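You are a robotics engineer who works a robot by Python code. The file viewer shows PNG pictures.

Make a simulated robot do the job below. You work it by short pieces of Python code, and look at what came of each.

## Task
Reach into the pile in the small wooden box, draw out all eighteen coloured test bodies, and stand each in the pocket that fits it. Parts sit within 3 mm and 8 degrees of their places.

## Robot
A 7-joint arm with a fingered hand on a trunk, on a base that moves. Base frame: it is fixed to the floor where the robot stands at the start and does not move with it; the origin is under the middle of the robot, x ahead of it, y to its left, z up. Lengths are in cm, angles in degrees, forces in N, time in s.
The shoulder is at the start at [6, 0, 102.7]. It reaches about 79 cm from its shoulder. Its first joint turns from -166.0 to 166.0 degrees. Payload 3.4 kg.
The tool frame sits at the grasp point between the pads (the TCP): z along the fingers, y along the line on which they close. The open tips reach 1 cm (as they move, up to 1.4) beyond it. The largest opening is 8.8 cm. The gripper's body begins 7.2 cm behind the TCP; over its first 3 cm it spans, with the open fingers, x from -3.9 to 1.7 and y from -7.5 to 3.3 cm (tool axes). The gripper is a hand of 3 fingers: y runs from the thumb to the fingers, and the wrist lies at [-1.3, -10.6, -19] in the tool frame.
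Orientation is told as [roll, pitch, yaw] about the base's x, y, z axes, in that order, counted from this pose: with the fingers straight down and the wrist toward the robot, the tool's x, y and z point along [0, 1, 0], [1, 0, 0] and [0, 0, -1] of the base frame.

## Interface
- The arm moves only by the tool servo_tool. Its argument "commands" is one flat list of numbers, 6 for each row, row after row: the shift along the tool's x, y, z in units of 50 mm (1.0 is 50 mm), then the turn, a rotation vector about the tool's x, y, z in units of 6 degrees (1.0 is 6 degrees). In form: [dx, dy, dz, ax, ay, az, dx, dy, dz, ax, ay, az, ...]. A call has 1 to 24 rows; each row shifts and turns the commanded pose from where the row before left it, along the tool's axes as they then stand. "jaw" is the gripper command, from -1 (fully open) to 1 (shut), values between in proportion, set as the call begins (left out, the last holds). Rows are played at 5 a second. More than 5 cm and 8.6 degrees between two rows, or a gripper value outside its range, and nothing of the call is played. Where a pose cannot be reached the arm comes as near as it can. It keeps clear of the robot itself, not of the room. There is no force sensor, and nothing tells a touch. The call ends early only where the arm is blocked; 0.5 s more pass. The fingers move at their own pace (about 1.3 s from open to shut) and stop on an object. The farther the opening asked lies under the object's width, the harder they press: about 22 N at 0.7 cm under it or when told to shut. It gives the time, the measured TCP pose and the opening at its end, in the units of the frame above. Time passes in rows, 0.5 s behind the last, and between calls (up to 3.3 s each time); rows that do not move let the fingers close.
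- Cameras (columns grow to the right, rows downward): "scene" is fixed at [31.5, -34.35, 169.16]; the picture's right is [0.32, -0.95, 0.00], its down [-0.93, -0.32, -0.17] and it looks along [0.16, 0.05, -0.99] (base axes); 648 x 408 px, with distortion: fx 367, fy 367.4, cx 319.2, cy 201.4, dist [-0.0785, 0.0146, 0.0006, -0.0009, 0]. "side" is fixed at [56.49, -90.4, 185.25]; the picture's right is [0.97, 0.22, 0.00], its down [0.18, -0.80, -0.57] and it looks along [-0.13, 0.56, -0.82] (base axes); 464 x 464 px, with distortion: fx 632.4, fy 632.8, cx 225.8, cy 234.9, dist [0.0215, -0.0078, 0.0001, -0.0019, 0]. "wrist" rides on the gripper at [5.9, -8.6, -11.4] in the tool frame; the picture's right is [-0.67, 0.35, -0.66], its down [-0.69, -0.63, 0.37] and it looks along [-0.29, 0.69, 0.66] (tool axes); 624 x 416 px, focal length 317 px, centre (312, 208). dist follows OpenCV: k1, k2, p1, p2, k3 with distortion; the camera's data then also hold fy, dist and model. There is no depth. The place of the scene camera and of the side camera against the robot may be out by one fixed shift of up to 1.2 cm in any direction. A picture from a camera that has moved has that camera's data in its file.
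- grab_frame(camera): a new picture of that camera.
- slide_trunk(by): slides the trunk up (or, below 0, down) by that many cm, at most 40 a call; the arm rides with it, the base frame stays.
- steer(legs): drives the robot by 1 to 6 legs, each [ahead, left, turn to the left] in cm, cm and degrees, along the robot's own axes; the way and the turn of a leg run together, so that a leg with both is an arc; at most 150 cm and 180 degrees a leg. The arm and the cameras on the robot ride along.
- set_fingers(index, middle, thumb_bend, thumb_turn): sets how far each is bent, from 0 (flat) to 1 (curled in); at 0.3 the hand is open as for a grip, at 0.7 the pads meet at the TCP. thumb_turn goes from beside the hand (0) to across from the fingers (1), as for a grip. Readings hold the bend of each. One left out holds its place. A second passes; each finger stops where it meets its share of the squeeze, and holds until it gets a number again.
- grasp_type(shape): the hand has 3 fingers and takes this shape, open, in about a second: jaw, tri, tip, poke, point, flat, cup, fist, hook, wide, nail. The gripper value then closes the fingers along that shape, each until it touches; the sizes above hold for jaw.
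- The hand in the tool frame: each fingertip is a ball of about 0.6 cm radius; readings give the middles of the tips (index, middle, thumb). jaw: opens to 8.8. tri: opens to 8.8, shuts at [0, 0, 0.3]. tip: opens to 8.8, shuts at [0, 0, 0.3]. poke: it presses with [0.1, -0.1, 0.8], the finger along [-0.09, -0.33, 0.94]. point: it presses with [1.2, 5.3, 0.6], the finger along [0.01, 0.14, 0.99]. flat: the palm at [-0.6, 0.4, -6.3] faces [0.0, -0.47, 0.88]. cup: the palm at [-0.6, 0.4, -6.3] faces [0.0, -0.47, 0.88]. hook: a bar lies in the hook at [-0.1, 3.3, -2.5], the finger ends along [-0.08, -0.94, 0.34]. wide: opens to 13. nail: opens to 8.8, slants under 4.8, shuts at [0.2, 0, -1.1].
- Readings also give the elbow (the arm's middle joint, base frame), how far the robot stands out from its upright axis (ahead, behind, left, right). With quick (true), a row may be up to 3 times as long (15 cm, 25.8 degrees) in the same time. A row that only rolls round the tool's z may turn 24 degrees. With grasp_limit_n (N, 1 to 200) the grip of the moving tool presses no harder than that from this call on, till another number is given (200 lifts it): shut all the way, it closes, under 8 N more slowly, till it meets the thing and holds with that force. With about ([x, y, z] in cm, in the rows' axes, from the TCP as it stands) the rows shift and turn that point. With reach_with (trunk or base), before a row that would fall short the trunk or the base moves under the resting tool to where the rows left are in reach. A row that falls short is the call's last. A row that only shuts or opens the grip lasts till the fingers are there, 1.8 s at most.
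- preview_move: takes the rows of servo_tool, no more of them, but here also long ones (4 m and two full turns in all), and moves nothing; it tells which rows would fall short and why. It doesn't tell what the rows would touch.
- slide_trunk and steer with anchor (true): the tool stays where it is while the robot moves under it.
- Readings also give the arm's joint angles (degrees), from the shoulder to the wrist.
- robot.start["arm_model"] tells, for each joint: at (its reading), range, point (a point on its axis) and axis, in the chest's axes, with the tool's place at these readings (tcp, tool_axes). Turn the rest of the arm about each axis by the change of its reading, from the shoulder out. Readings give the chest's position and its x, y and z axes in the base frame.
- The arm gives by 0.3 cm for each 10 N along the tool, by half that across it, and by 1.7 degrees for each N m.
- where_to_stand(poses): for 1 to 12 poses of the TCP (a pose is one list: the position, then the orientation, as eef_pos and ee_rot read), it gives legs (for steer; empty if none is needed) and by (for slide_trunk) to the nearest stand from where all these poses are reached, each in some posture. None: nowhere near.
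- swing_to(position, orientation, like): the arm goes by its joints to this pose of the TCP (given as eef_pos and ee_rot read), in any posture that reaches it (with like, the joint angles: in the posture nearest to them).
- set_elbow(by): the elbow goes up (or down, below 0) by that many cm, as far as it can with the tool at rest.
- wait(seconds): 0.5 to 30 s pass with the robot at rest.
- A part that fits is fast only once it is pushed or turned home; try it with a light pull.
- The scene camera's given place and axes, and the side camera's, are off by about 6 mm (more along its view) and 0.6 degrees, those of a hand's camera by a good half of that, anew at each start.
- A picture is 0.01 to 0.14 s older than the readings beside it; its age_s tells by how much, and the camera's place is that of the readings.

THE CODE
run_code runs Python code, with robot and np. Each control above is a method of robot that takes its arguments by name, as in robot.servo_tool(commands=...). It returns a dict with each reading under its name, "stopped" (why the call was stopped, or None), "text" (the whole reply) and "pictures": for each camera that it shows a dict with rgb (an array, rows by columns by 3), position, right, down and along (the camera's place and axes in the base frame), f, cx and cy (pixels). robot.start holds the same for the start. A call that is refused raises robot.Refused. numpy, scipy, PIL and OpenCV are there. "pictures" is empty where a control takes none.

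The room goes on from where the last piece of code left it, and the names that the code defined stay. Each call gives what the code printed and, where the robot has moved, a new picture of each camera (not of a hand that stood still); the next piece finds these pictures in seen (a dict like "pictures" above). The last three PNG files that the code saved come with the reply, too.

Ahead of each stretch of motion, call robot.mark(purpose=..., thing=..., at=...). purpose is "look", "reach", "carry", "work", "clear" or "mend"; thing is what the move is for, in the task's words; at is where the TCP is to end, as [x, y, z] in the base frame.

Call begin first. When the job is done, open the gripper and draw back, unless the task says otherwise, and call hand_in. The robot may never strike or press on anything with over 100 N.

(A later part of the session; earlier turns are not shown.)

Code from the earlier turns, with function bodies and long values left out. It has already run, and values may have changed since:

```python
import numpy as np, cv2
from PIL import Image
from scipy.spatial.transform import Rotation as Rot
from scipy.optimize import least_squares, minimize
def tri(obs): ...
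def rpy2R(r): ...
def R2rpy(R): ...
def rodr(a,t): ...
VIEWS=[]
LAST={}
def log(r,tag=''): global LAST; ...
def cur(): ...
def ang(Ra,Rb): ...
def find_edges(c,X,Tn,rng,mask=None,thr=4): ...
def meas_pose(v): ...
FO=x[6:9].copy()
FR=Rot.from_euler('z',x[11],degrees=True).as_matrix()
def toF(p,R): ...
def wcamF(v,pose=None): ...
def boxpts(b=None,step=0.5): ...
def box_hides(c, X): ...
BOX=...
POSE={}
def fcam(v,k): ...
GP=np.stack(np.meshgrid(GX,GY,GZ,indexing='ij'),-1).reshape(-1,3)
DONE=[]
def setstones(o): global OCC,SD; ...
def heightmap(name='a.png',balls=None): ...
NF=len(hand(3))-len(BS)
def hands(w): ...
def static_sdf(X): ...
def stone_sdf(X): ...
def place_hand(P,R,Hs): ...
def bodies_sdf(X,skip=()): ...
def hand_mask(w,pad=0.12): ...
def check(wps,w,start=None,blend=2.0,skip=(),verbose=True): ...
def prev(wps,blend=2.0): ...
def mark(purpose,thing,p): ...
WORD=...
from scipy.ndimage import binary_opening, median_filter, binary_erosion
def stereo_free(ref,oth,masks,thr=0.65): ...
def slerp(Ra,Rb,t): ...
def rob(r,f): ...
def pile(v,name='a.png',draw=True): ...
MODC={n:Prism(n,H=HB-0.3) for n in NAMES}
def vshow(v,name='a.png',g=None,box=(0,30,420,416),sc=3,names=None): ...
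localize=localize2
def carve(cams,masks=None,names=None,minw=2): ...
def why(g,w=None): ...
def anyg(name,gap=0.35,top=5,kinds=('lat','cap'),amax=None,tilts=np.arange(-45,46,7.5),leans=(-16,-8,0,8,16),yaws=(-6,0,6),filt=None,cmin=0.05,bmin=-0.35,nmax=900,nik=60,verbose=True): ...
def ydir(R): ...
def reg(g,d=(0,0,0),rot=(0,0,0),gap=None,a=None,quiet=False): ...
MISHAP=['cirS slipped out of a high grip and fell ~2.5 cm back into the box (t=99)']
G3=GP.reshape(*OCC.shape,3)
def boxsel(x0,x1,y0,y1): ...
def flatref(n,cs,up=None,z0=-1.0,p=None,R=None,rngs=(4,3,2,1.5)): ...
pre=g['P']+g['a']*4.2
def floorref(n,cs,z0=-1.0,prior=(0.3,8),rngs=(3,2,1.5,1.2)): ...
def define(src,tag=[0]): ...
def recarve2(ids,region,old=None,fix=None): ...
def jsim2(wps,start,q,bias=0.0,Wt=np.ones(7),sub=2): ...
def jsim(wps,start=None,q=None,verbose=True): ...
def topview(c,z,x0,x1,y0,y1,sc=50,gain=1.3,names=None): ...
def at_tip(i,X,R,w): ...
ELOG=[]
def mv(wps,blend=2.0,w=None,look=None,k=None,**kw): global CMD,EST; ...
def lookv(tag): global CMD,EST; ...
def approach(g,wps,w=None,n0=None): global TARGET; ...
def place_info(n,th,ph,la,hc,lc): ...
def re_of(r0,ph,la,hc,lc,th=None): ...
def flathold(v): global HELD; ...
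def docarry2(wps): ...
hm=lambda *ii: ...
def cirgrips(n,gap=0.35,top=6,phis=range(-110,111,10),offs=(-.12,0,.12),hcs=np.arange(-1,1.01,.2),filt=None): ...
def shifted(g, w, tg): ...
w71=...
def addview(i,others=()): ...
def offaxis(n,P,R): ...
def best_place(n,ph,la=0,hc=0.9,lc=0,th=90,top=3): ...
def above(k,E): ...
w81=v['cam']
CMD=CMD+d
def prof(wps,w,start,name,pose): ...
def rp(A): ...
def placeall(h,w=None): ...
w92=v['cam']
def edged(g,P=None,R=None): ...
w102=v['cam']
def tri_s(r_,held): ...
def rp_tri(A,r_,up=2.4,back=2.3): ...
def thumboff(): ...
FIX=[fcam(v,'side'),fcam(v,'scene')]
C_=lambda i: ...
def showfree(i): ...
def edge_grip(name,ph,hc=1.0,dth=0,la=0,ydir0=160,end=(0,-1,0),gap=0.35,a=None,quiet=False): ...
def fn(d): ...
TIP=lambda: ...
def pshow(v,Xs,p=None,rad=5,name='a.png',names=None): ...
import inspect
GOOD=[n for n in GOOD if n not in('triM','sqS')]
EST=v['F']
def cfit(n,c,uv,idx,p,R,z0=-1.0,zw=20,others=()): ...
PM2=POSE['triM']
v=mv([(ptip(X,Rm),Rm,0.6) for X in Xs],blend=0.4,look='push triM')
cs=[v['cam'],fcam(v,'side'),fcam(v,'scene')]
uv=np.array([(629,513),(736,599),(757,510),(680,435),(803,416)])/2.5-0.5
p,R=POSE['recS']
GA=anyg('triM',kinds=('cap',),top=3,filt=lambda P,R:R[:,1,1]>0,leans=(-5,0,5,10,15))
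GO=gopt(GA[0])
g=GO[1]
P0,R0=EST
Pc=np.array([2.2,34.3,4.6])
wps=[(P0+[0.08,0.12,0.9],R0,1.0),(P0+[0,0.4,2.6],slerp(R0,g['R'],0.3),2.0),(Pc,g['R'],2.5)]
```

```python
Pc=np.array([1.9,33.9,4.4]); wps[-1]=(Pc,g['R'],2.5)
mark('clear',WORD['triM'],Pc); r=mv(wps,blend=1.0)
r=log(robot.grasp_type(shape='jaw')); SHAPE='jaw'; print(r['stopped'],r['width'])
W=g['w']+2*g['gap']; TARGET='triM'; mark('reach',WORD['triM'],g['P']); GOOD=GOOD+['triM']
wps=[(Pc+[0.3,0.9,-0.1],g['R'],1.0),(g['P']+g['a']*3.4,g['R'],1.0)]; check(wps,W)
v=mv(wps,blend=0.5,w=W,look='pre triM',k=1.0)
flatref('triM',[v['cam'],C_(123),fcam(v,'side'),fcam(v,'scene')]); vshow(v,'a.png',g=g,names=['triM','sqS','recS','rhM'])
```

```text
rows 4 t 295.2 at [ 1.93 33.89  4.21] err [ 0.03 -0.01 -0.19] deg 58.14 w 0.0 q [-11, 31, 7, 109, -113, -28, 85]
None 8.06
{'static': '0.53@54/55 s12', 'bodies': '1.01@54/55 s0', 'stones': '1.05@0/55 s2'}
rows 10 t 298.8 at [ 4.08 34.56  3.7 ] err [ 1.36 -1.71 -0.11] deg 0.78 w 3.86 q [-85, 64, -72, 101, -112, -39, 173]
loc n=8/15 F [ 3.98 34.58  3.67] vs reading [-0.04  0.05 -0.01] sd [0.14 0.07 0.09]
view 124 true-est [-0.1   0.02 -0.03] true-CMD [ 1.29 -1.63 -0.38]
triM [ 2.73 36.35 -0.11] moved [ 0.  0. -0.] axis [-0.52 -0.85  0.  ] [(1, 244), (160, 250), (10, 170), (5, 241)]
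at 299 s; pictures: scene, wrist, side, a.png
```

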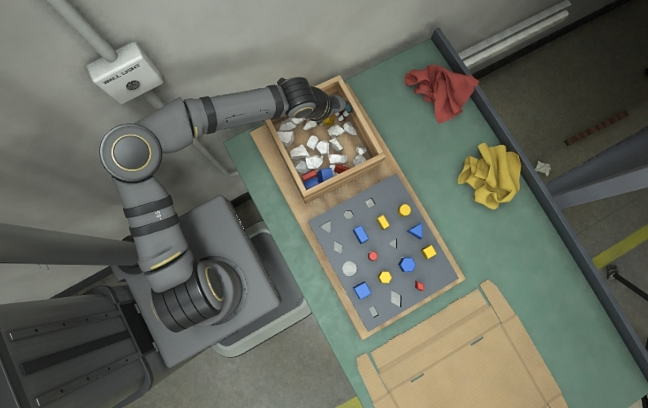

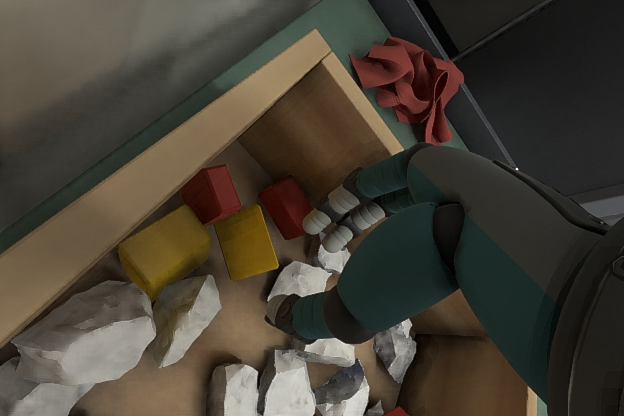

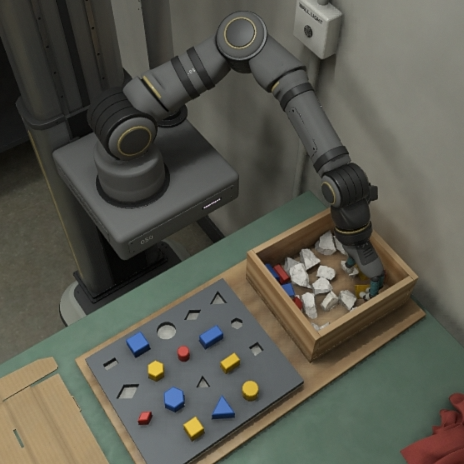

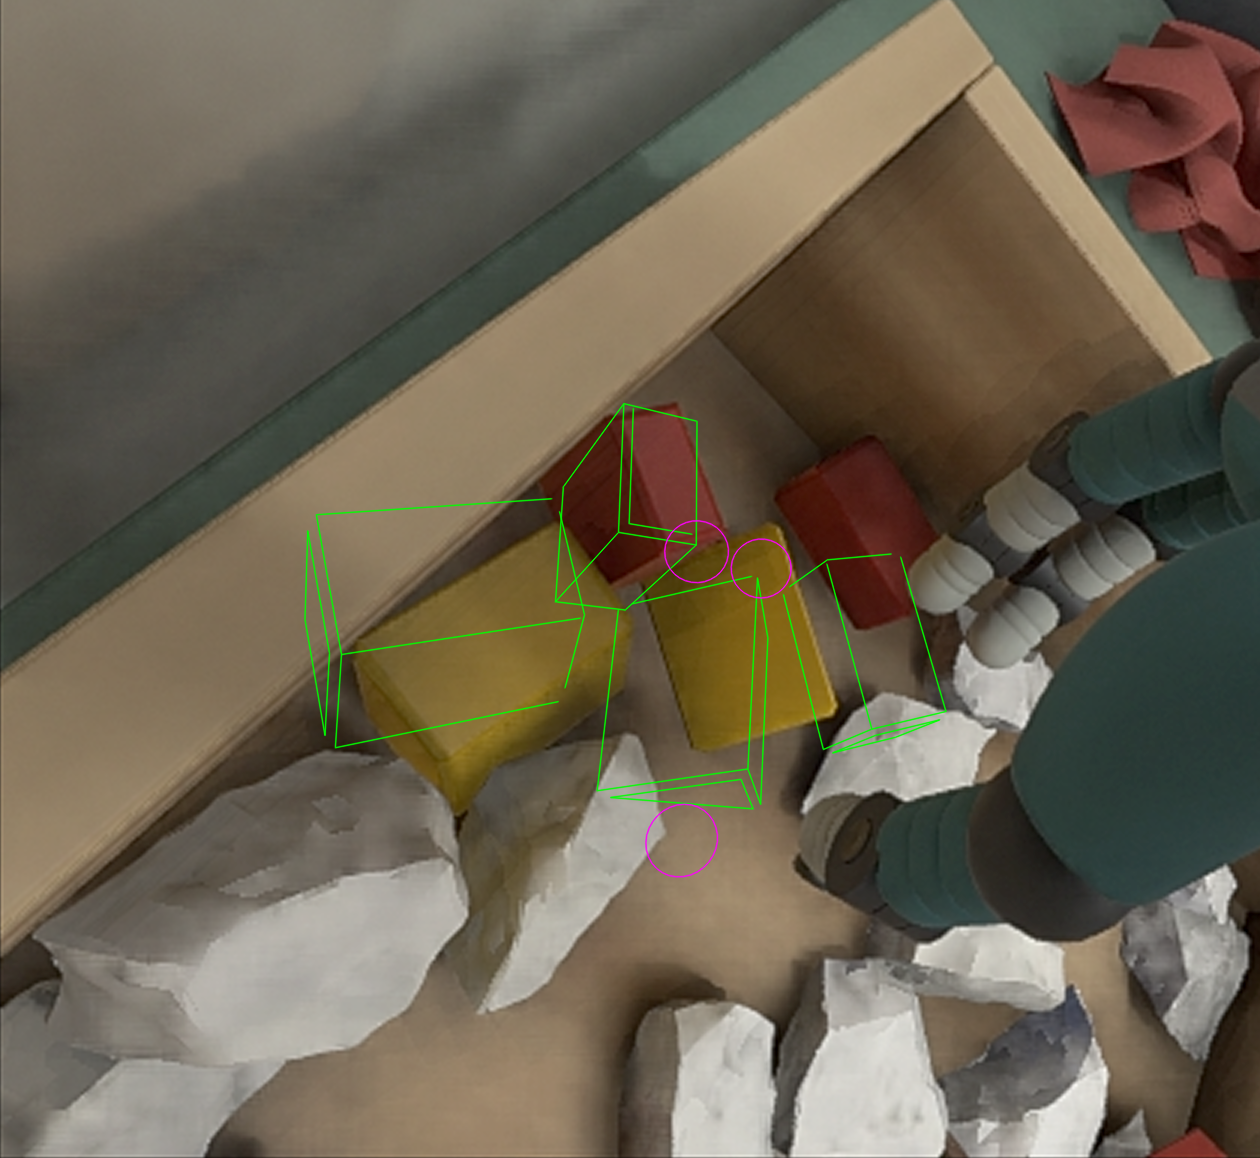

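```python
import types
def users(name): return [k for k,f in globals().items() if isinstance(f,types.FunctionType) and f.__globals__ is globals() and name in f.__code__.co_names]
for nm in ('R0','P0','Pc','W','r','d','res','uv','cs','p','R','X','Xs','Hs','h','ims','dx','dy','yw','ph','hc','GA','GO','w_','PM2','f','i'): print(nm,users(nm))
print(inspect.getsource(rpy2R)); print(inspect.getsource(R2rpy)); print(LAST['text'][:900])
```

```text
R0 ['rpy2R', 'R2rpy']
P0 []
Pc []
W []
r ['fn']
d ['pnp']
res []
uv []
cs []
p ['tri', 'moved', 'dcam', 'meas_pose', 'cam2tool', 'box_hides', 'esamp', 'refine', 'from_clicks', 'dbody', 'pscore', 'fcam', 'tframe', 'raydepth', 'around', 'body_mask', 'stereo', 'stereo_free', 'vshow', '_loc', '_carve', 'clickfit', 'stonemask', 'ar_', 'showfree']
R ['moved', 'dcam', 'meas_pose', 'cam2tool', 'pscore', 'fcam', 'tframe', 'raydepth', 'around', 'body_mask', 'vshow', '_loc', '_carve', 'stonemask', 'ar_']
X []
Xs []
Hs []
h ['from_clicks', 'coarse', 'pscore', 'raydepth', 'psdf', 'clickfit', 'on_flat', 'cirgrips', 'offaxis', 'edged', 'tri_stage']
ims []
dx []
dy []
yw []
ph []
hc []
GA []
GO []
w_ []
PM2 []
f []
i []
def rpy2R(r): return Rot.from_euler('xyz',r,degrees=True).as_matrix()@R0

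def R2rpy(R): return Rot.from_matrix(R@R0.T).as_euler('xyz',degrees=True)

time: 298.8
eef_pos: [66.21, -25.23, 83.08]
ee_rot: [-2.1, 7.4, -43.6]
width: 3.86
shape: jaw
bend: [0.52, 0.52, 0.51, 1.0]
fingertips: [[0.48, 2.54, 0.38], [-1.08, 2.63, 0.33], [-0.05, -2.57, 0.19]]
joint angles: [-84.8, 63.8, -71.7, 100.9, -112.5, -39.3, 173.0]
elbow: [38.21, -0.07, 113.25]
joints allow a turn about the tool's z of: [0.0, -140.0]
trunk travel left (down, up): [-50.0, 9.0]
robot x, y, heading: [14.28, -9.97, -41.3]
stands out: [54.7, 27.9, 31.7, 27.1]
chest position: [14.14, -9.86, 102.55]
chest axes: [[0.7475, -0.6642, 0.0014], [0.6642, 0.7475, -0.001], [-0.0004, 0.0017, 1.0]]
at 299 s; pictures: none, as the robot has not moved
```

```python
R0=np.array([[0,1.,0],[1,0,0],[0,0,-1]]).T
define("def rpy2R(r): return Rot.from_euler('xyz',r,degrees=True).as_matrix()@np.array([[0,1.,0],[1,0,0],[0,0,-1]])\n")
define("def R2rpy(R): return Rot.from_matrix(R@np.array([[0,1.,0],[1,0,0],[0,0,-1]])).as_euler('xyz',degrees=True)\n")
print(ang(toF(*meas_pose(VIEWS[123]))[1],VIEWS[123]['F'][1]))
mp,mR=toF(*cur()); print(mp,ydir(mR),mR)
Hs=hands([LAST['width']]); X=place_hand(mp[None],mR[None],Hs)[0]; c=static_sdf(X)-Hs[0,:,3]; o=np.argsort(c)[:6]; print(o,c[o],X[o])
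```

```text
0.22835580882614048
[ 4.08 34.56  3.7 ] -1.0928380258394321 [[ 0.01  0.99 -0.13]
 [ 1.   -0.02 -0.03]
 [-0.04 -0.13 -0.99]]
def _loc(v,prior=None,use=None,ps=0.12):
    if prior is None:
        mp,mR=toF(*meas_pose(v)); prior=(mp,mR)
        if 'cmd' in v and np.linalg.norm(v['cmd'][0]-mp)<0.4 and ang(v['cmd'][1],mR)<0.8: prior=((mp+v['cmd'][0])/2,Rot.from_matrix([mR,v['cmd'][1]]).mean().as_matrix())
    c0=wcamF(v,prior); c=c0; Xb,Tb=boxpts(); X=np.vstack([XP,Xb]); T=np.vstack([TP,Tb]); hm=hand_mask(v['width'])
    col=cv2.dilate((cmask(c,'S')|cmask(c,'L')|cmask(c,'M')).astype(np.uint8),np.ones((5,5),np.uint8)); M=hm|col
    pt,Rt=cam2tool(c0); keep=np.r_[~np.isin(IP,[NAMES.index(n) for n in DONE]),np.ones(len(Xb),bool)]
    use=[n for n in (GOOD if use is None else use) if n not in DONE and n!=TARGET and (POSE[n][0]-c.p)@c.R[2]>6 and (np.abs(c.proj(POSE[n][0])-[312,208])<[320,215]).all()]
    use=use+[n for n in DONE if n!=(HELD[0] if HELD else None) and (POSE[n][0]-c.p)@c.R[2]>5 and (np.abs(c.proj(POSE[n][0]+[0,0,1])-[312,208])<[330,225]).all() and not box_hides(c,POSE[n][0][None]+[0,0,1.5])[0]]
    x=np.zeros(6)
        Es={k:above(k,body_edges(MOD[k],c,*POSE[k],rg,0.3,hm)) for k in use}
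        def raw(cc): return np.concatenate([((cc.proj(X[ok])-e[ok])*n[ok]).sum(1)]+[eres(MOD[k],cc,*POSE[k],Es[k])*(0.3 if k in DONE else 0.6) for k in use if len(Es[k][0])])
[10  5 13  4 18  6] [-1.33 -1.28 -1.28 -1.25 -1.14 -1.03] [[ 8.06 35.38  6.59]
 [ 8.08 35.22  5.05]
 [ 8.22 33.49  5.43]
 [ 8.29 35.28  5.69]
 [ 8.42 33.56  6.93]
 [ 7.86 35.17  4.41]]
at 299 s; pictures: none, as the robot has not moved
```

```python
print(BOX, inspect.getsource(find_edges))
v=VIEWS[124]; u=VIEWS[123]
for k,box in (('scene',(70,20,500,360)),('side',(60,0,440,464))):
    a=u['pics'][k]['rgb'].astype(int); b=v['pics'][k]['rgb'].astype(int); x0,y0,x1,y1=box
    im=np.stack([a.mean(2),b.mean(2),b.mean(2)],-1).astype(np.uint8)[y0:y1,x0:x1]
    Image.fromarray(cv2.resize(im,None,fx=3,fy=3,interpolation=cv2.INTER_CUBIC)).save('a.png' if k=='scene' else 'b.png')
```

```text
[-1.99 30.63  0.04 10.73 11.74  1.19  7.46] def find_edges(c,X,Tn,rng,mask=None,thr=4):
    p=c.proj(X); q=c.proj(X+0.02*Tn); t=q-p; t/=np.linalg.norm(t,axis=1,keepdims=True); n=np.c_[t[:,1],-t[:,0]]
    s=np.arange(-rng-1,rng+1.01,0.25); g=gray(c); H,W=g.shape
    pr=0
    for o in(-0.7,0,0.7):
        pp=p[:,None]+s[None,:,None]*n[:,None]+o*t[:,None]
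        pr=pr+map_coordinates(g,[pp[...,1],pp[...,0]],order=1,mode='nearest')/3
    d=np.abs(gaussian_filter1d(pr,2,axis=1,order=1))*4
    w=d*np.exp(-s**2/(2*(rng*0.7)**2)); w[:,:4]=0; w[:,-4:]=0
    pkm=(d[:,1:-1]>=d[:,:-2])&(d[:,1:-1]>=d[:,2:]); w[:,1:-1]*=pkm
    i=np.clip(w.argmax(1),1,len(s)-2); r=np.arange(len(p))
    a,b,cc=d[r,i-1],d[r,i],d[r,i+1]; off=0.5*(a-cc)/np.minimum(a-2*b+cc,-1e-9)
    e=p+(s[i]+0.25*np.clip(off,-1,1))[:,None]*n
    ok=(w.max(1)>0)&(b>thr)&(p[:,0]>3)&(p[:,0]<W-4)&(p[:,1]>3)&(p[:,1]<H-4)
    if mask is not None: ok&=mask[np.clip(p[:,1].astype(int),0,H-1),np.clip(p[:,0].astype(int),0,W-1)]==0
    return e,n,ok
at 299 s; pictures: a.png, b.png
```

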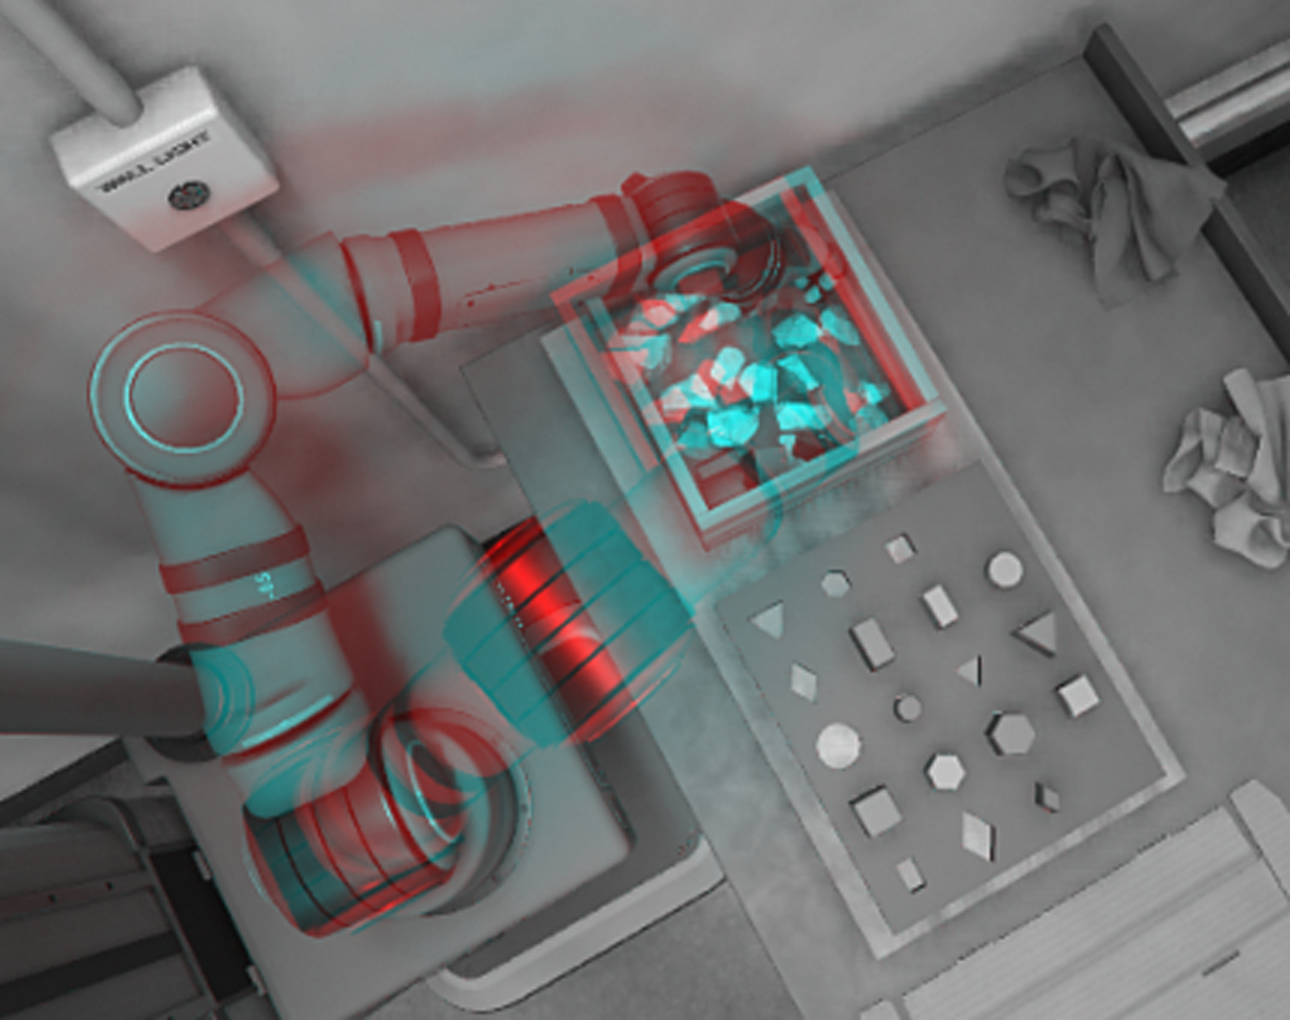

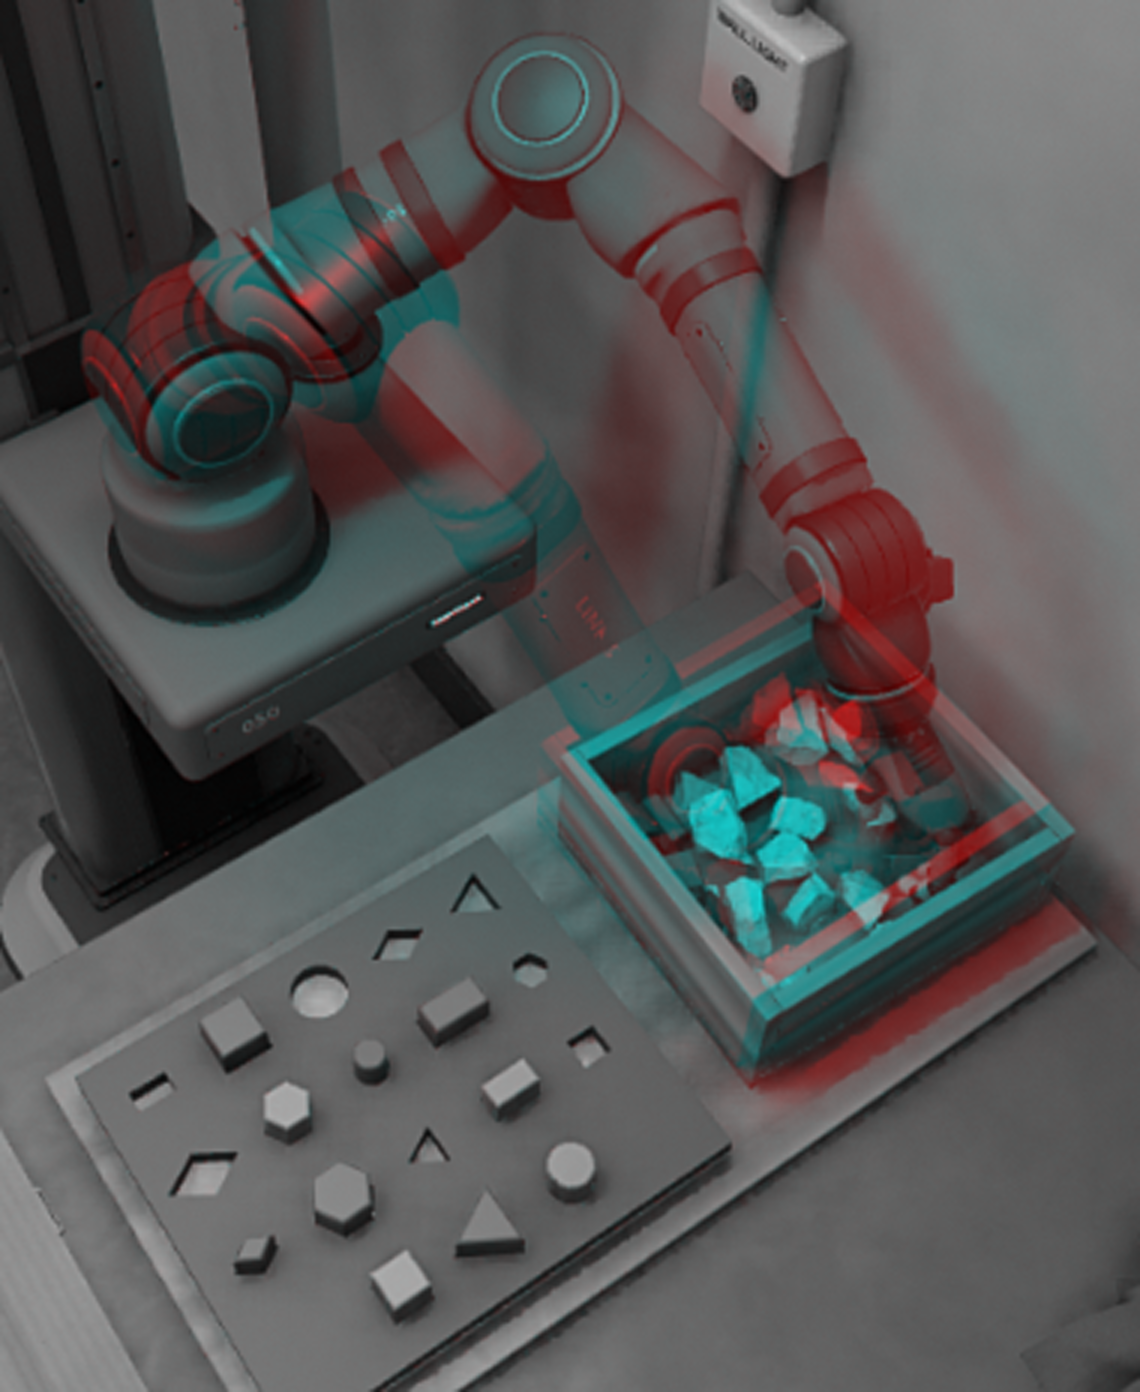

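```python
BOX0=list(BOX); Xb0,Tb0=boxpts(BOX0); piv=np.array([BOX0[0],BOX0[1],-1.95])
def boxfit(v,x0,dof6=True,rngs=(6,4,3,2,1.5),wrist=True):
    mp_,mR_=toF(*meas_pose(v)); cams=[fcam(v,'scene'),fcam(v,'side')]+([wcamF(v,(mp_,mR_))] if wrist else []); x=np.array(x0,float)
    def T(x): Rr=Rot.from_rotvec(np.radians(x[3:]*([1,1,1] if dof6 else [0,0,1]))).as_matrix(); return (Xb0-piv)@Rr.T+piv+x[:3]*([1,1,1] if dof6 else [1,1,0]),Tb0@Rr.T
    for rg in rngs:
        X_,T_=T(x); E=[find_edges(c,X_,T_,rg*(2 if k==2 else 1),hand_mask(v['width']) if k==2 else None,2) for k,c in enumerate(cams)]; E=[(e,n,ok&((X_-c.p)@c.R[2]>4)) for (e,n,ok),c in zip(E,cams)]
        def raw(x): X_=T(x)[0]; return [((c.proj(X_[ok])-e[ok])*n[ok]).sum(1)*(0.3 if k==2 else 1) for k,(c,(e,n,ok)) in enumerate(zip(cams,E))]
        x=least_squares(lambda x:np.r_[rob(np.concatenate(raw(x)),max(0.3,rg/5)),(x-x0)*0.05],x).x
    print(x,[(int((np.abs(r_)<0.5).sum()),len(r_)) for r_ in raw(x)]); return x,T(x)[0],cams
xb,Xb,cams=boxfit(VIEWS[123],np.zeros(6))
for x0 in ([1.5,0,0,0,0,0],[1.7,0,0,0,0,-3],[0.8,0,0.8,0,5,0],[0.3,0,1.5,0,9,0]): xb,Xb,cams=boxfit(v,np.array(x0,float),rngs=(5,4,3,2,1.5,1.5))
print('elbow F',(np.array(LAST['elbow'])-FO)@FR)
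```

```text
[ 0.04  0.02  0.02  0.07 -0.12  0.04] [(224, 247), (261, 278), (39, 39)]
[ 1.98  0.16  0.01 -0.11  0.02 -2.06] [(238, 270), (248, 262), (25, 35)]
[ 1.98  0.16  0.01 -0.11  0.02 -2.06] [(238, 270), (248, 262), (25, 35)]
[ 1.98  0.16  0.01 -0.11  0.02 -2.06] [(238, 270), (248, 262), (25, 35)]
[ 1.98  0.16  0.01 -0.11  0.02 -2.06] [(238, 270), (248, 262), (25, 35)]
elbow F [-33.57  34.21  33.86]
at 299 s; pictures: none, as the robot has not moved
```

```python
MISHAP.append('a bug in my code turned the hand the wrong way in the box; it pushed the box 2 cm and turned it 2 deg')
xb,_,_=boxfit(v,np.array([2,.1,0,0,0,-2.]),dof6=False,rngs=(2,1.5,1.5)); xb0,_,_=boxfit(VIEWS[123],np.zeros(6),dof6=False,rngs=(2,1.5,1.5)); xb=xb-xb0
BRZ=rodr([0,0,1],np.radians(xb[5])); BT=piv+[xb[0],xb[1],0]-BRZ@piv
define('''def tobox(X): return (X-BT)@BRZ
''')
define('''def frombox(X): return np.asarray(X,float)@BRZ.T+BT
''')
define(inspect.getsource(static_sdf).replace("q=np.abs(X[...,:2]-[cx,cy])","q=np.abs(tobox(X)[...,:2]-[cx,cy])"))
define(inspect.getsource(boxpts).replace("return np.vstack(X)@Rz.T+[cx,cy,0],np.vstack(T)@Rz.T","return frombox(np.vstack(X)@Rz.T+[cx,cy,0]),np.vstack(T)@Rz.T@BRZ.T"))
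define(inspect.getsource(box_hides).replace("hid=np.zeros(len(X),bool)","hid=np.zeros(len(X),bool); X=tobox(X); cp=tobox(c.p)").replace("(c.p[2]-X[:,2]); q=X+t[:,None]*(c.p-X)","(cp[2]-X[:,2]); q=X+t[:,None]*(cp-X)"))
define(inspect.getsource(stone_sdf).replace("q=(X-[GX[0]","q=(tobox(X)-[GX[0]"))
define(inspect.getsource(heightmap).replace("f=lambda p:(int((p[0]-GX[0]+GS/2)/GS*k),int((GY[-1]+GS/2-p[1])/GS*k))","f=lambda p:(int((tobox(np.array(p,float))[0]-GX[0]+GS/2)/GS*k),int((GY[-1]+GS/2-tobox(np.array(p,float))[1])/GS*k))"))
GP=frombox(GP)
LEFT=[n for n in POSE if n not in DONE]
for n in LEFT: POSE[n]=(frombox(POSE[n][0]),BRZ@POSE[n][1])
seen_ids=set()
for c in [VIEWS[i]['cam'] for i in range(124) if 'cam' in VIEWS[i]]+list(FIX)+[w71,w81,w92,w102]:
    if id(c) in seen_ids or not hasattr(c,'R'): continue
    seen_ids.add(id(c)); c.R=c.R@BRZ.T; c.p=frombox(c.p)
    if getattr(c,'poses',None): c.poses={n:(frombox(p_),BRZ@R_) for n,(p_,R_) in c.poses.items()}
v['cmd']=toF(*cur()); TARGET=None; GOOD=['triM','rhM','recS','sqS','rhL','triS','hexS']; localize(v); EST=v['F']
vshow(v,'a.png',names=LEFT,box=(0,0,624,416),sc=2.4); pile(v,'c.png')
Hs=hands([LAST['width']]); X=place_hand(EST[0][None],EST[1][None],Hs)[0]; c=static_sdf(X)-Hs[0,:,3]; o=np.argsort(c)[:6]; print(o,c[o],X[o])
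print('switch corners',[tri([fcam(v,'scene'),fcam(v,'side')],[a,b]) for a,b in [((123,103),(293,36)),((162.5,82),(323.5,59)),((132.5,85),(308,31.5))]])
```

```text
[ 1.98  0.19  0.    0.    0.   -2.09] [(239, 271), (249, 262), (23, 32)]
[0.02 0.02 0.   0.   0.   0.06] [(224, 247), (260, 278), (36, 39)]
loc n=204/258 F [ 3.94 34.65  3.78] vs reading [-0.08  0.12  0.1 ] sd [0.02 0.01 0.02]
[12 18  4 17 13 10] [0.34 0.51 0.73 0.74 0.77 0.94] [[ 8.48 33.58  6.08]
 [ 8.29 33.66  7.  ]
 [ 8.16 35.37  5.76]
 [ 8.11 33.74  7.93]
 [ 8.09 33.59  5.51]
 [ 7.93 35.48  6.66]]
Traceback (most recent call last):
  File "code311", line 24, in <module>
    print('switch corners',[tri([fcam(v,'scene'),fcam(v,'side')],[a,b]) for a,b in [((123,103),(293,36)),((162.5,82),(323.5,59)),((132.5,85),(308,31.5))]])
                            ~~~^^^^^^^^^^^^^^^^^^^^^^^^^^^^^^^^^^^^^^^^
TypeError: tri() takes 1 positional argument but 2 were given
at 299 s; pictures: a.png, c.png
```

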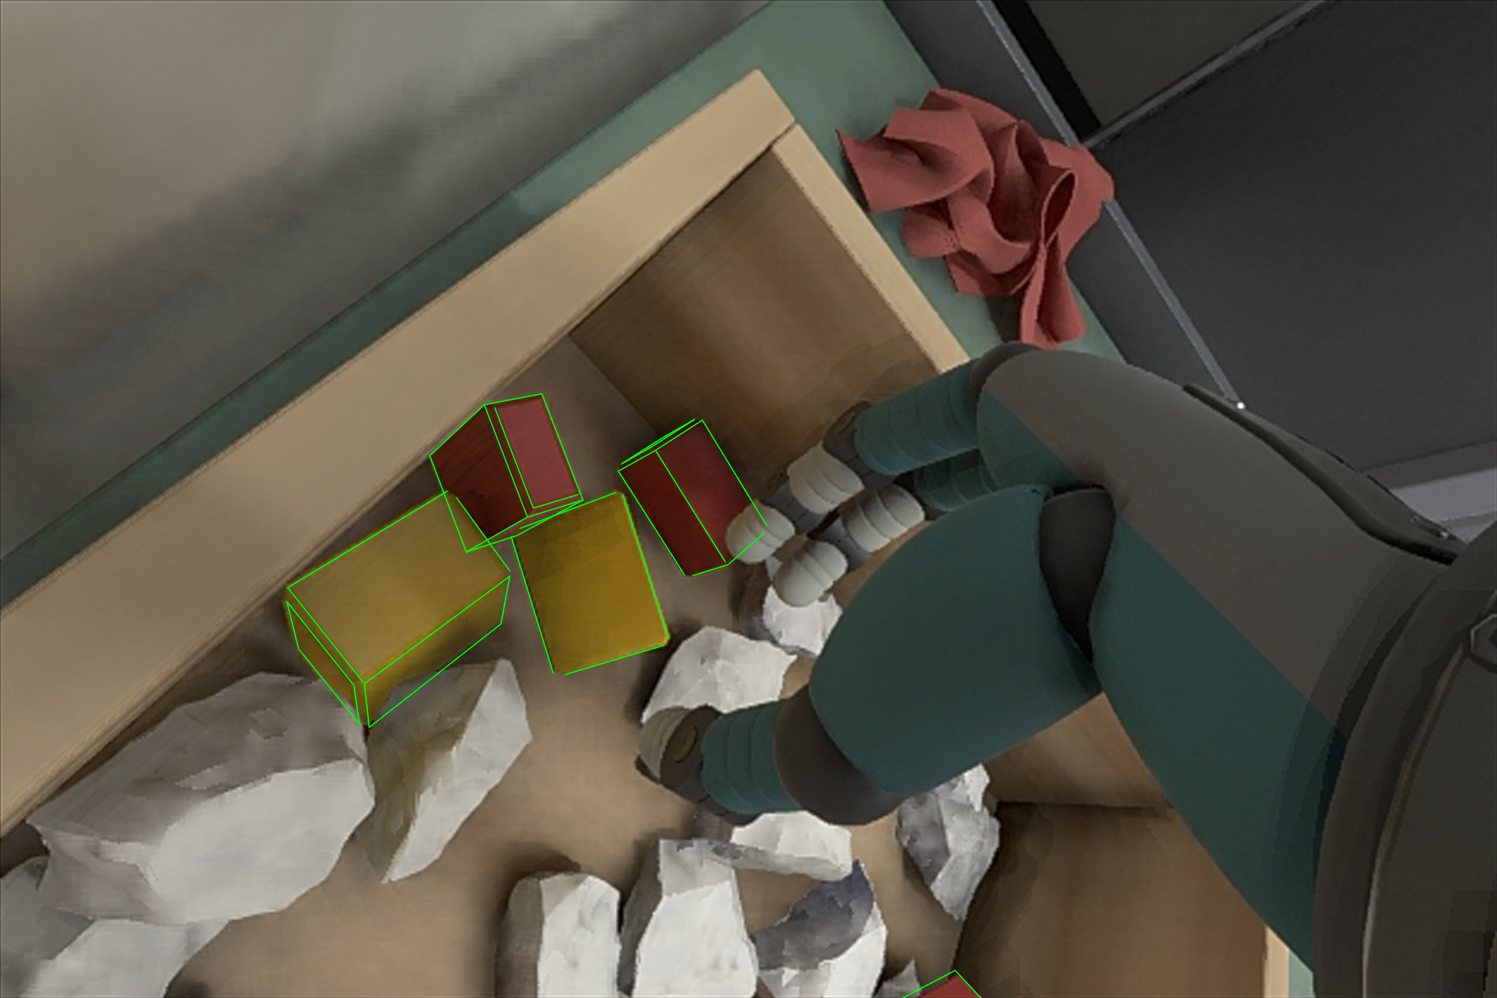

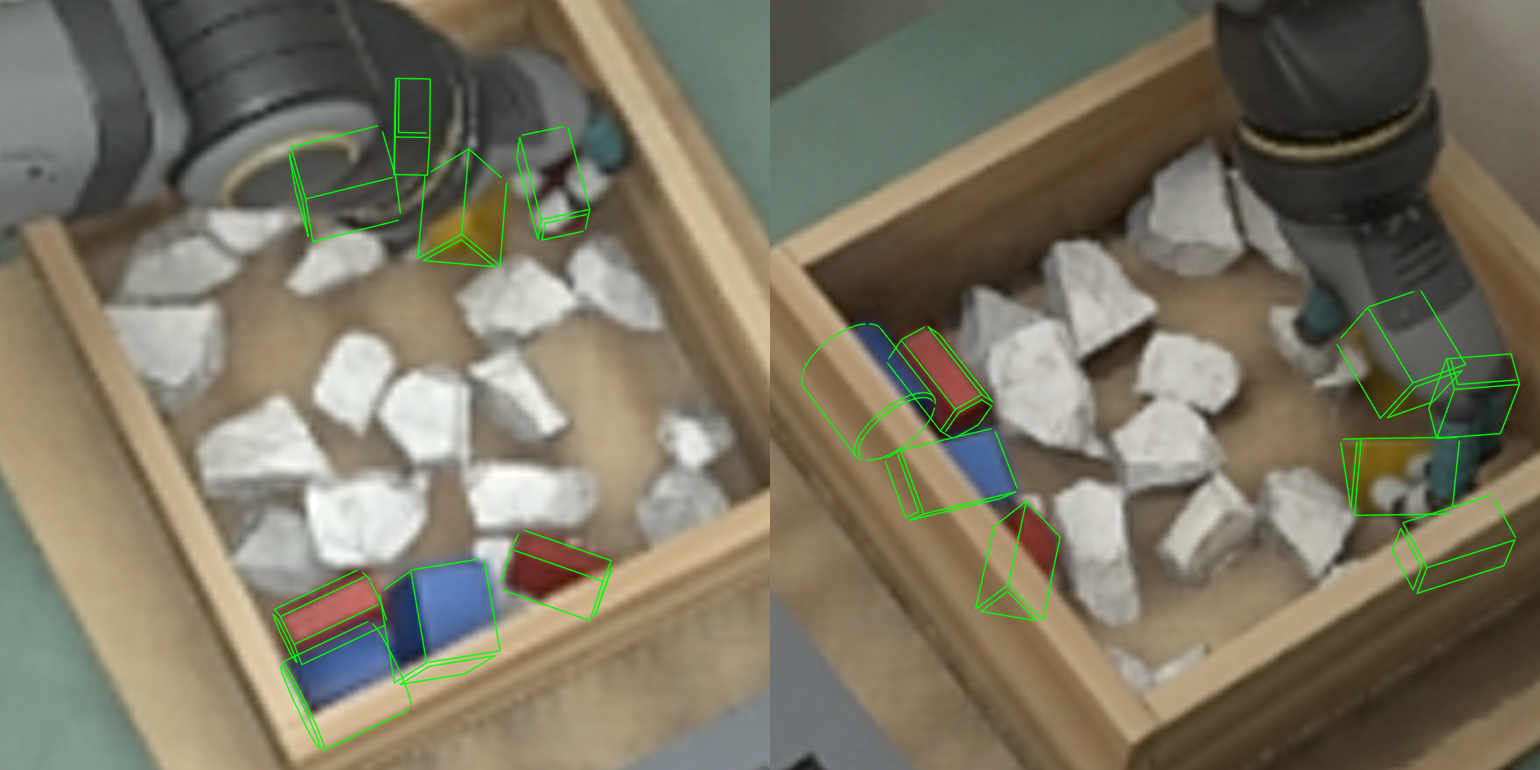

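```python
print(ELOG[-3:])
e_=ELOG[-1][2]; tp=g['P']+g['a']*3.4; st=np.array([1.93,33.89,4.21]); Cb=CMD-0.2*e_-(tp-st); Rerr=EST[1]@g['R'].T
Ct=Cb+Rerr@(tp-st); print(Cb,Ct,EST[0],EST[0]-Ct, np.degrees(Rot.from_matrix(Rerr).as_rotvec()))
for a,b in [((123,103),(293,36)),((162.5,82),(323.5,59)),((132.5,85),(308,31.5))]: print(tri([(fcam(v,'scene'),a),(fcam(v,'side'),b)]))
print([ (VIEWS[i]['chest'].round(2).tolist()) for i in range(116,125)])
```

```text
[(122, 'push triM', array([-0.02,  0.3 , -0.11])), (123, 'push triM', array([ 0.  ,  0.17, -0.1 ])), (124, 'pre triM', array([ 1.29, -1.63, -0.38]))]
[ 1.9  33.83  4.45] [ 4.21 34.36  3.53] [ 3.94 34.65  3.78] [-0.27  0.29  0.24] [-13.82   4.38 -56.55]
(array([-32.47,  44.68,  31.59]), [array([0.1, 0.2]), array([ 0.2, -0.1])])
(array([-24.85,  45.59,  30.88]), [array([-0.3, -0.9]), array([-0.7,  0.5])])
(array([-29.03,  44.99,  34.53]), [array([-0.1, -0.3]), array([-0.2,  0.2])])
[[14.12, -10.04, 102.68], [14.12, -10.04, 102.68], [14.24, -10.17, 102.72], [14.25, -10.17, 102.67], [14.24, -10.17, 102.67], [14.24, -10.17, 102.7], [14.24, -10.17, 102.7], [14.24, -10.18, 102.7], [14.14, -9.86, 102.55]]
at 299 s; pictures: none, as the robot has not moved
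```

```python
define(inspect.getsource(mv).replace("    if look: return","    if np.linalg.norm(e)>1.0 or ang(mR,tR)>3: raise RuntimeError('pose error')\n    if look: return"))
CMD=EST[0].copy()+[0.1,-0.1,-0.1]
flatref('triM',[v['cam'],C_(123),fcam(v,'side'),fcam(v,'scene')])
new=carve([C_(124),C_(123),fcam(v,'scene'),fcam(v,'side')],hm(124,123)+[None,None],minw=0)
OCCb=OCC.copy(); heightmap('b.png')
g=dict(g); g['P']=frombox(g['P']); g['R']=BRZ@g['R']; g['a']=BRZ@g['a']; g['T']=BRZ@g['T']; GO=gopt(g,sp=0.15,sr=3); 
gg=GO[0]; pre=gg['P']+gg['a']*3.4
wps=[(EST[0]+[0.0,0.4,0.3],slerp(EST[1],gg['R'],0.35),2.0),(pre,gg['R'],2.0)]; check(wps,3.9); jsim(wps); prev(wps)
```

```text
triM [ 4.91 36.34 -0.11] moved [ 0.01  0.   -0.  ] axis [-0.55 -0.83  0.  ] [(86, 98), (161, 250), (68, 244), (68, 241)]
Traceback (most recent call last):
  File "code313", line 6, in <module>
    g=dict(g); g['P']=frombox(g['P']); g['R']=BRZ@g['R']; g['a']=BRZ@g['a']; g['T']=BRZ@g['T']; GO=gopt(g,sp=0.15,sr=3);
                                                                                                   ~~~~^^^^^^^^^^^^^^^^
ValueError: high <= 0
at 299 s; pictures: b.png
```

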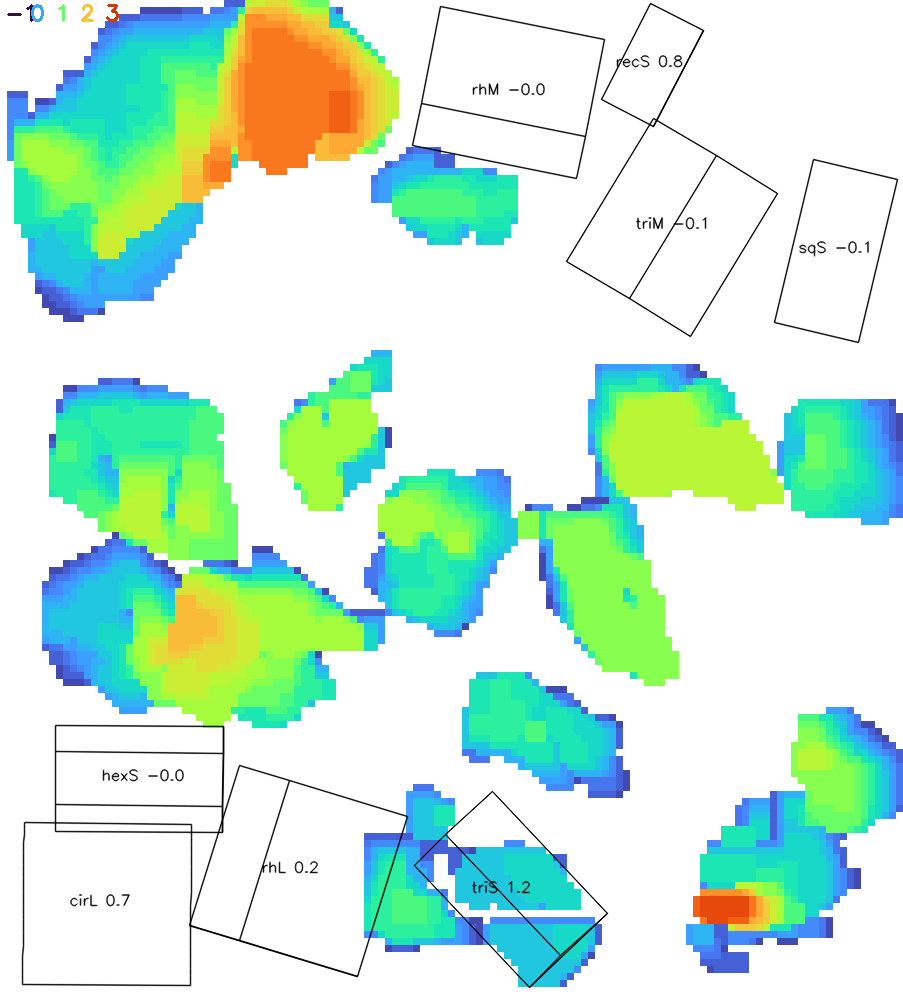

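```python
# stones E and C anew from the two last wrist views and the fixed cameras
stereo_free(C_(123),[C_(122),C_(121)],hm(122,121))
new=carve([C_(124),C_(123),C_(122),fcam(v,'scene'),fcam(v,'side')],hm(124,123,122)+[None,None],minw=3)
sel=boxsel(0,7.6,26.3,34.5); O=OCC&new; O[sel]=new[sel]; setstones(binary_opening(O,np.ones((3,3,3)))); heightmap('b.png')
GA=anyg('triM',kinds=('cap',),top=3,filt=lambda P,R:R[:,1,1]>0,leans=(-5,0,5,10)); GO=gopt(GA[0])
```

```text
triM cap s1.36 P [ 4.65 36.52  0.49] w3.30 ang [8, 8, 8] 14 clr [0.4 0.3 0.5 0.2] ydir50 tilt-8 lean4 axis [-0.1  -0.99 -0.09] [0, 43, 23, 102, 65, 15, -94]
triM cap s1.35 P [ 4.87 36.39  0.69] w3.23 ang [0, 0, 0] 16 clr [0.44 0.33 0.19 0.14] ydir57 tilt-7 lean-0 axis [-0. -1. -0.] [-14, 42, 6, 96, 58, 27, -85]
triM cap s1.33 P [ 4.86 36.37  0.49] w3.25 ang [5, 4, 5] 15 clr [0.38 0.36 0.06 0.17] ydir56 tilt-7 lean5 axis [ 0.   -1.   -0.09] [0, 44, 22, 100, 60, 20, -95]
(0.35, 0.35) triM cap s1.43 P [ 4.77 36.45  0.37] w3.25 ang [3, 3, 3] 16 clr [0.4  0.26 0.22 0.18] ydir54 tilt-8 lean2 axis [-0.04 -1.   -0.04] [-13, 42, 7, 98, 66, 25, -91]
(0.35, 0.35) triM cap s1.43 P [ 4.78 36.44  0.42] w3.25 ang [4, 4, 4] 18 clr [0.41 0.31 0.21 0.2 ] ydir54 tilt-8 lean3 axis [-0.04 -1.   -0.05] [-1, 44, 22, 99, 53, 19, -85]
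(0.35, 0.35) triM cap s1.42 P [ 4.8  36.43  0.43] w3.26 ang [4, 4, 4] 17 clr [0.44 0.26 0.22 0.18] ydir54 tilt-9 lean2 axis [-0.05 -1.   -0.05] [-13, 42, 7, 99, 68, 25, -93]
at 299 s; pictures: b.png
```

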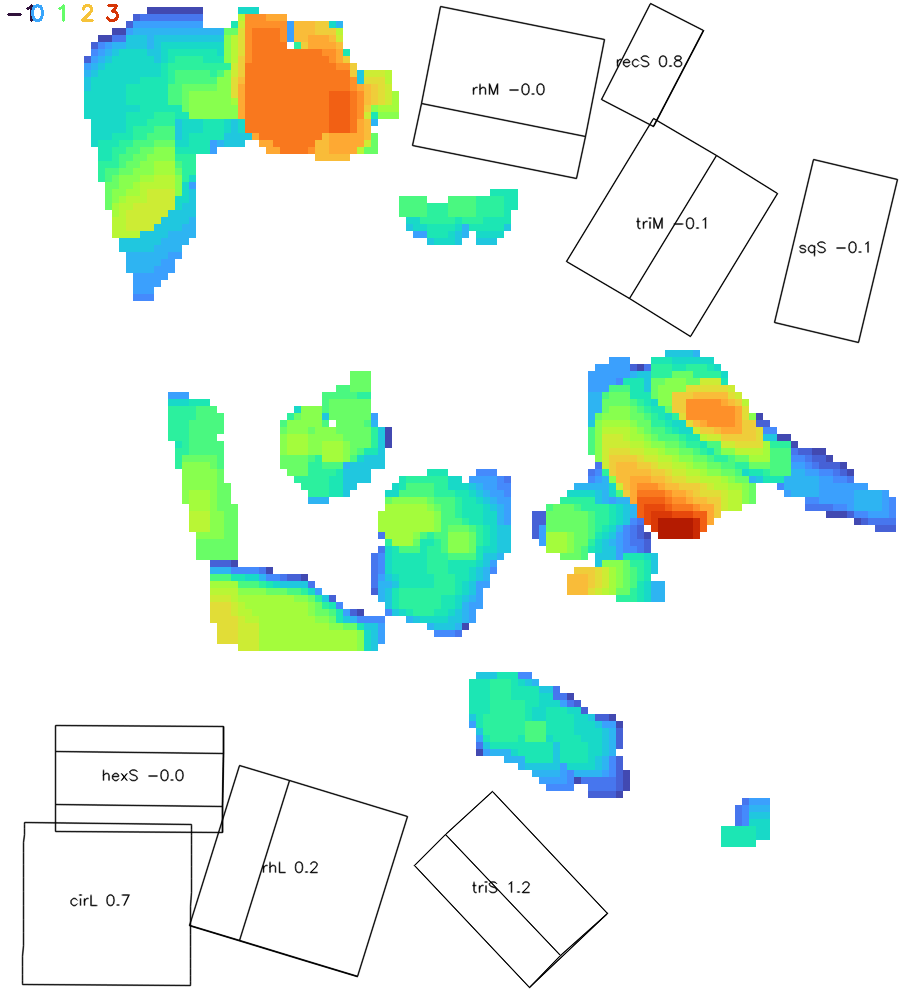

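```python
new0=carve([C_(124),C_(123),fcam(v,'scene'),fcam(v,'side')],hm(124,123)+[None,None],minw=0)
setstones(binary_opening((OCCb&new0)|(sel&new&(G3[...,2]<1.7)),np.ones((3,3,3)))); heightmap('b.png')
g=GO[0]; why(g); pre=g['P']+g['a']*3.4; W=g['w']+2*g['gap']
wps=[(EST[0]+[-0.1,0.4,0.3],slerp(EST[1],g['R'],0.35),2.0),(pre,g['R'],2.0)]; check(wps,W); jsim(wps); prev(wps); print(ydir(EST[1]),ydir(g['R']),ang(EST[1],toF(*cur())[1]))
```

```text
static 0.40 back 0.0 sphere 2 [ 3.17 34.38  0.02];   bodies 0.26 back 0.0 sphere 11 [ 7.64 38.44  1.27];   self 0.18 back 0.0 sphere 2 [ 3.17 34.38  0.02];   stones 0.22 back 0.0 sphere 2 [ 3.17 34.38  0.02]; a [0. 0. 1.]
{'static': '0.30@6/45 s12', 'bodies': '0.82@44/45 s0', 'stones': '1.25@0/45 s1'}
jsim step 15 travel [27, 19, 20, 13, 29, 28, 85] end [-58, 51, -51, 99, -84, -55, 88] margin -1 |q6|min 33 arm clr 2.0 elbow [-25.  28.  38.]
every row is in reach
-1.1005545048747385 53.97487178089667 0.2157435822309554
at 299 s; pictures: scene, wrist, side, b.png
```

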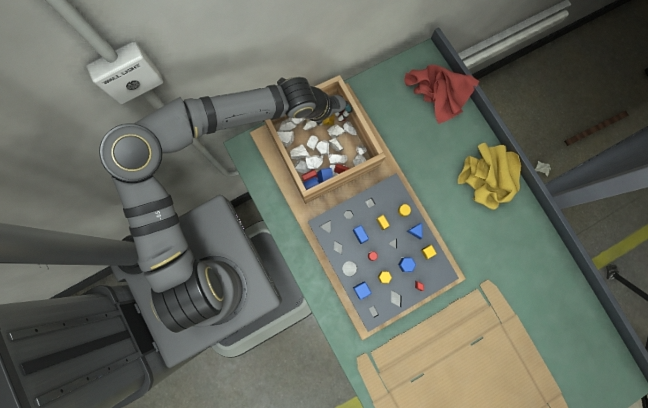

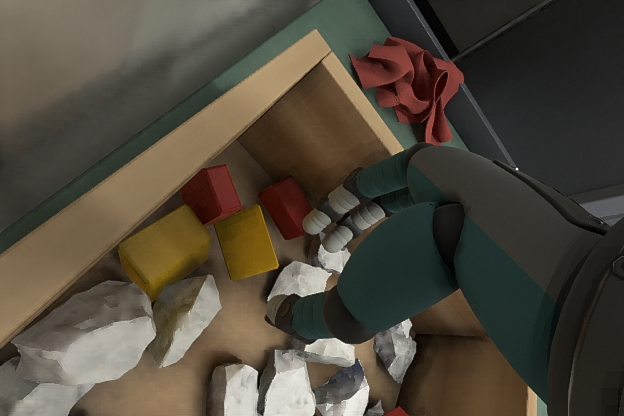

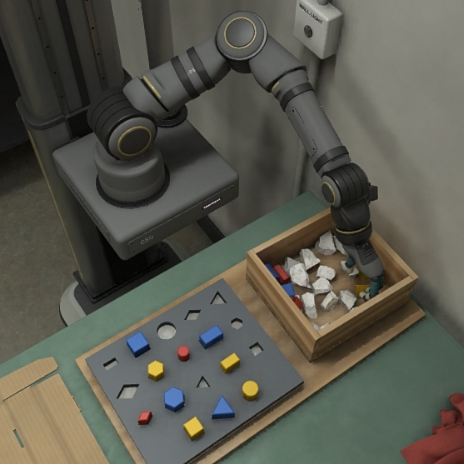

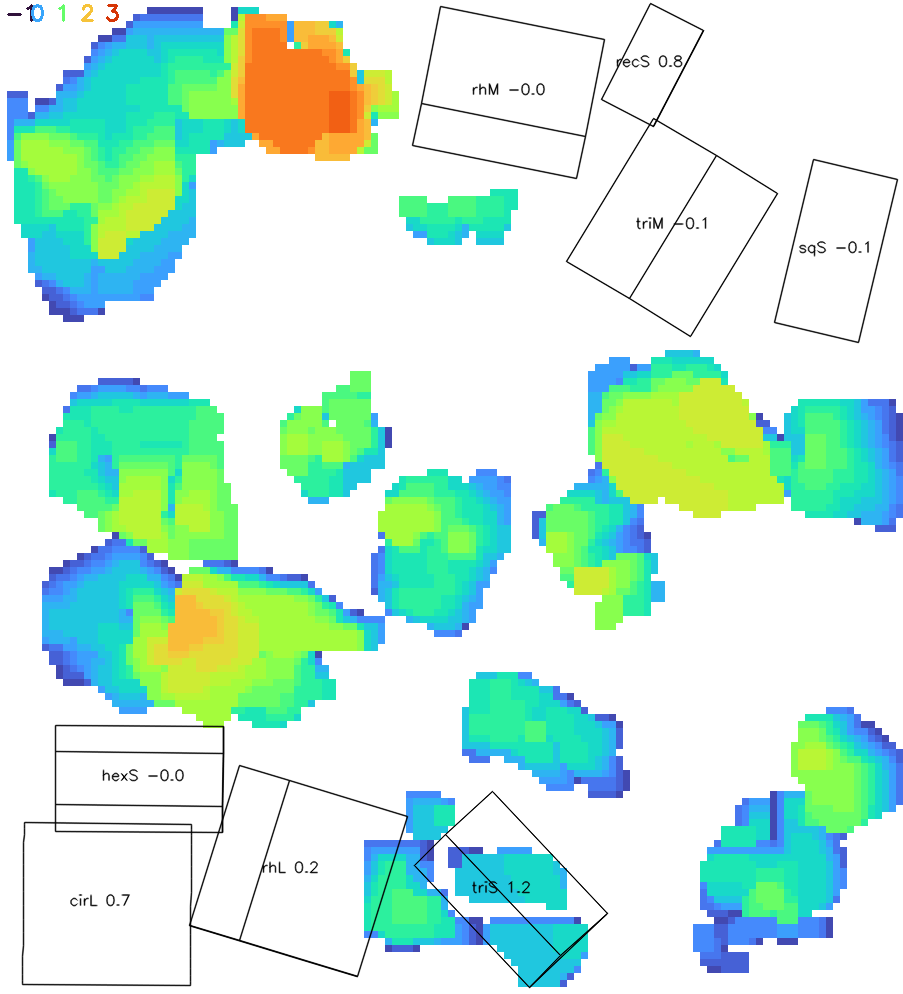

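```python
wps=[(EST[0]+[-0.4,0.4,0.3],slerp(EST[1],g['R'],0.35),2.0),(pre,g['R'],2.0)]; check(wps,W)
TARGET='triM'; mark('mend',WORD['triM'],pre)
v=mv(wps,w=W,look='pre triM')
flatref('triM',[v['cam'],C_(123),C_(124),fcam(v,'side'),fcam(v,'scene')]); g=reg(g); vshow(v,'a.png',g=g,names=['triM','sqS','recS','rhM'])
```

```text
{'static': '0.33@0/45 s12', 'bodies': '0.82@44/45 s0', 'stones': '1.24@0/45 s1'}
rows 9 t 301.1 at [ 5.22 36.35  3.43] err [ 0.45 -0.1  -0.34] deg 0.56 w 3.97 q [-55, 50, -48, 97, -86, -54, 89]
loc n=149/196 F [ 5.06 36.31  3.43] vs reading [-0.09 -0.02  0.03] sd [0.03 0.03 0.02]
view 125 true-est [-0.15 -0.04  0.  ] true-CMD [ 0.26 -0.1  -0.3 ]
triM [ 4.92 36.35 -0.1 ] moved [0.01 0.01 0.01] axis [-0.55 -0.83 -0.  ] [(141, 244), (161, 250), (88, 98), (94, 244), (0, 241)]
triM cap s1.48 P [ 4.78 36.46  0.38] w3.25 ang [3, 3, 3] 3 clr [0.4  0.27 0.24 0.18] ydir54 tilt-9 lean2 axis [-0.04 -1.   -0.04] [-13, 42, 7, 98, 66, 25, -91]
at 301 s; pictures: scene, wrist, side, a.png
```

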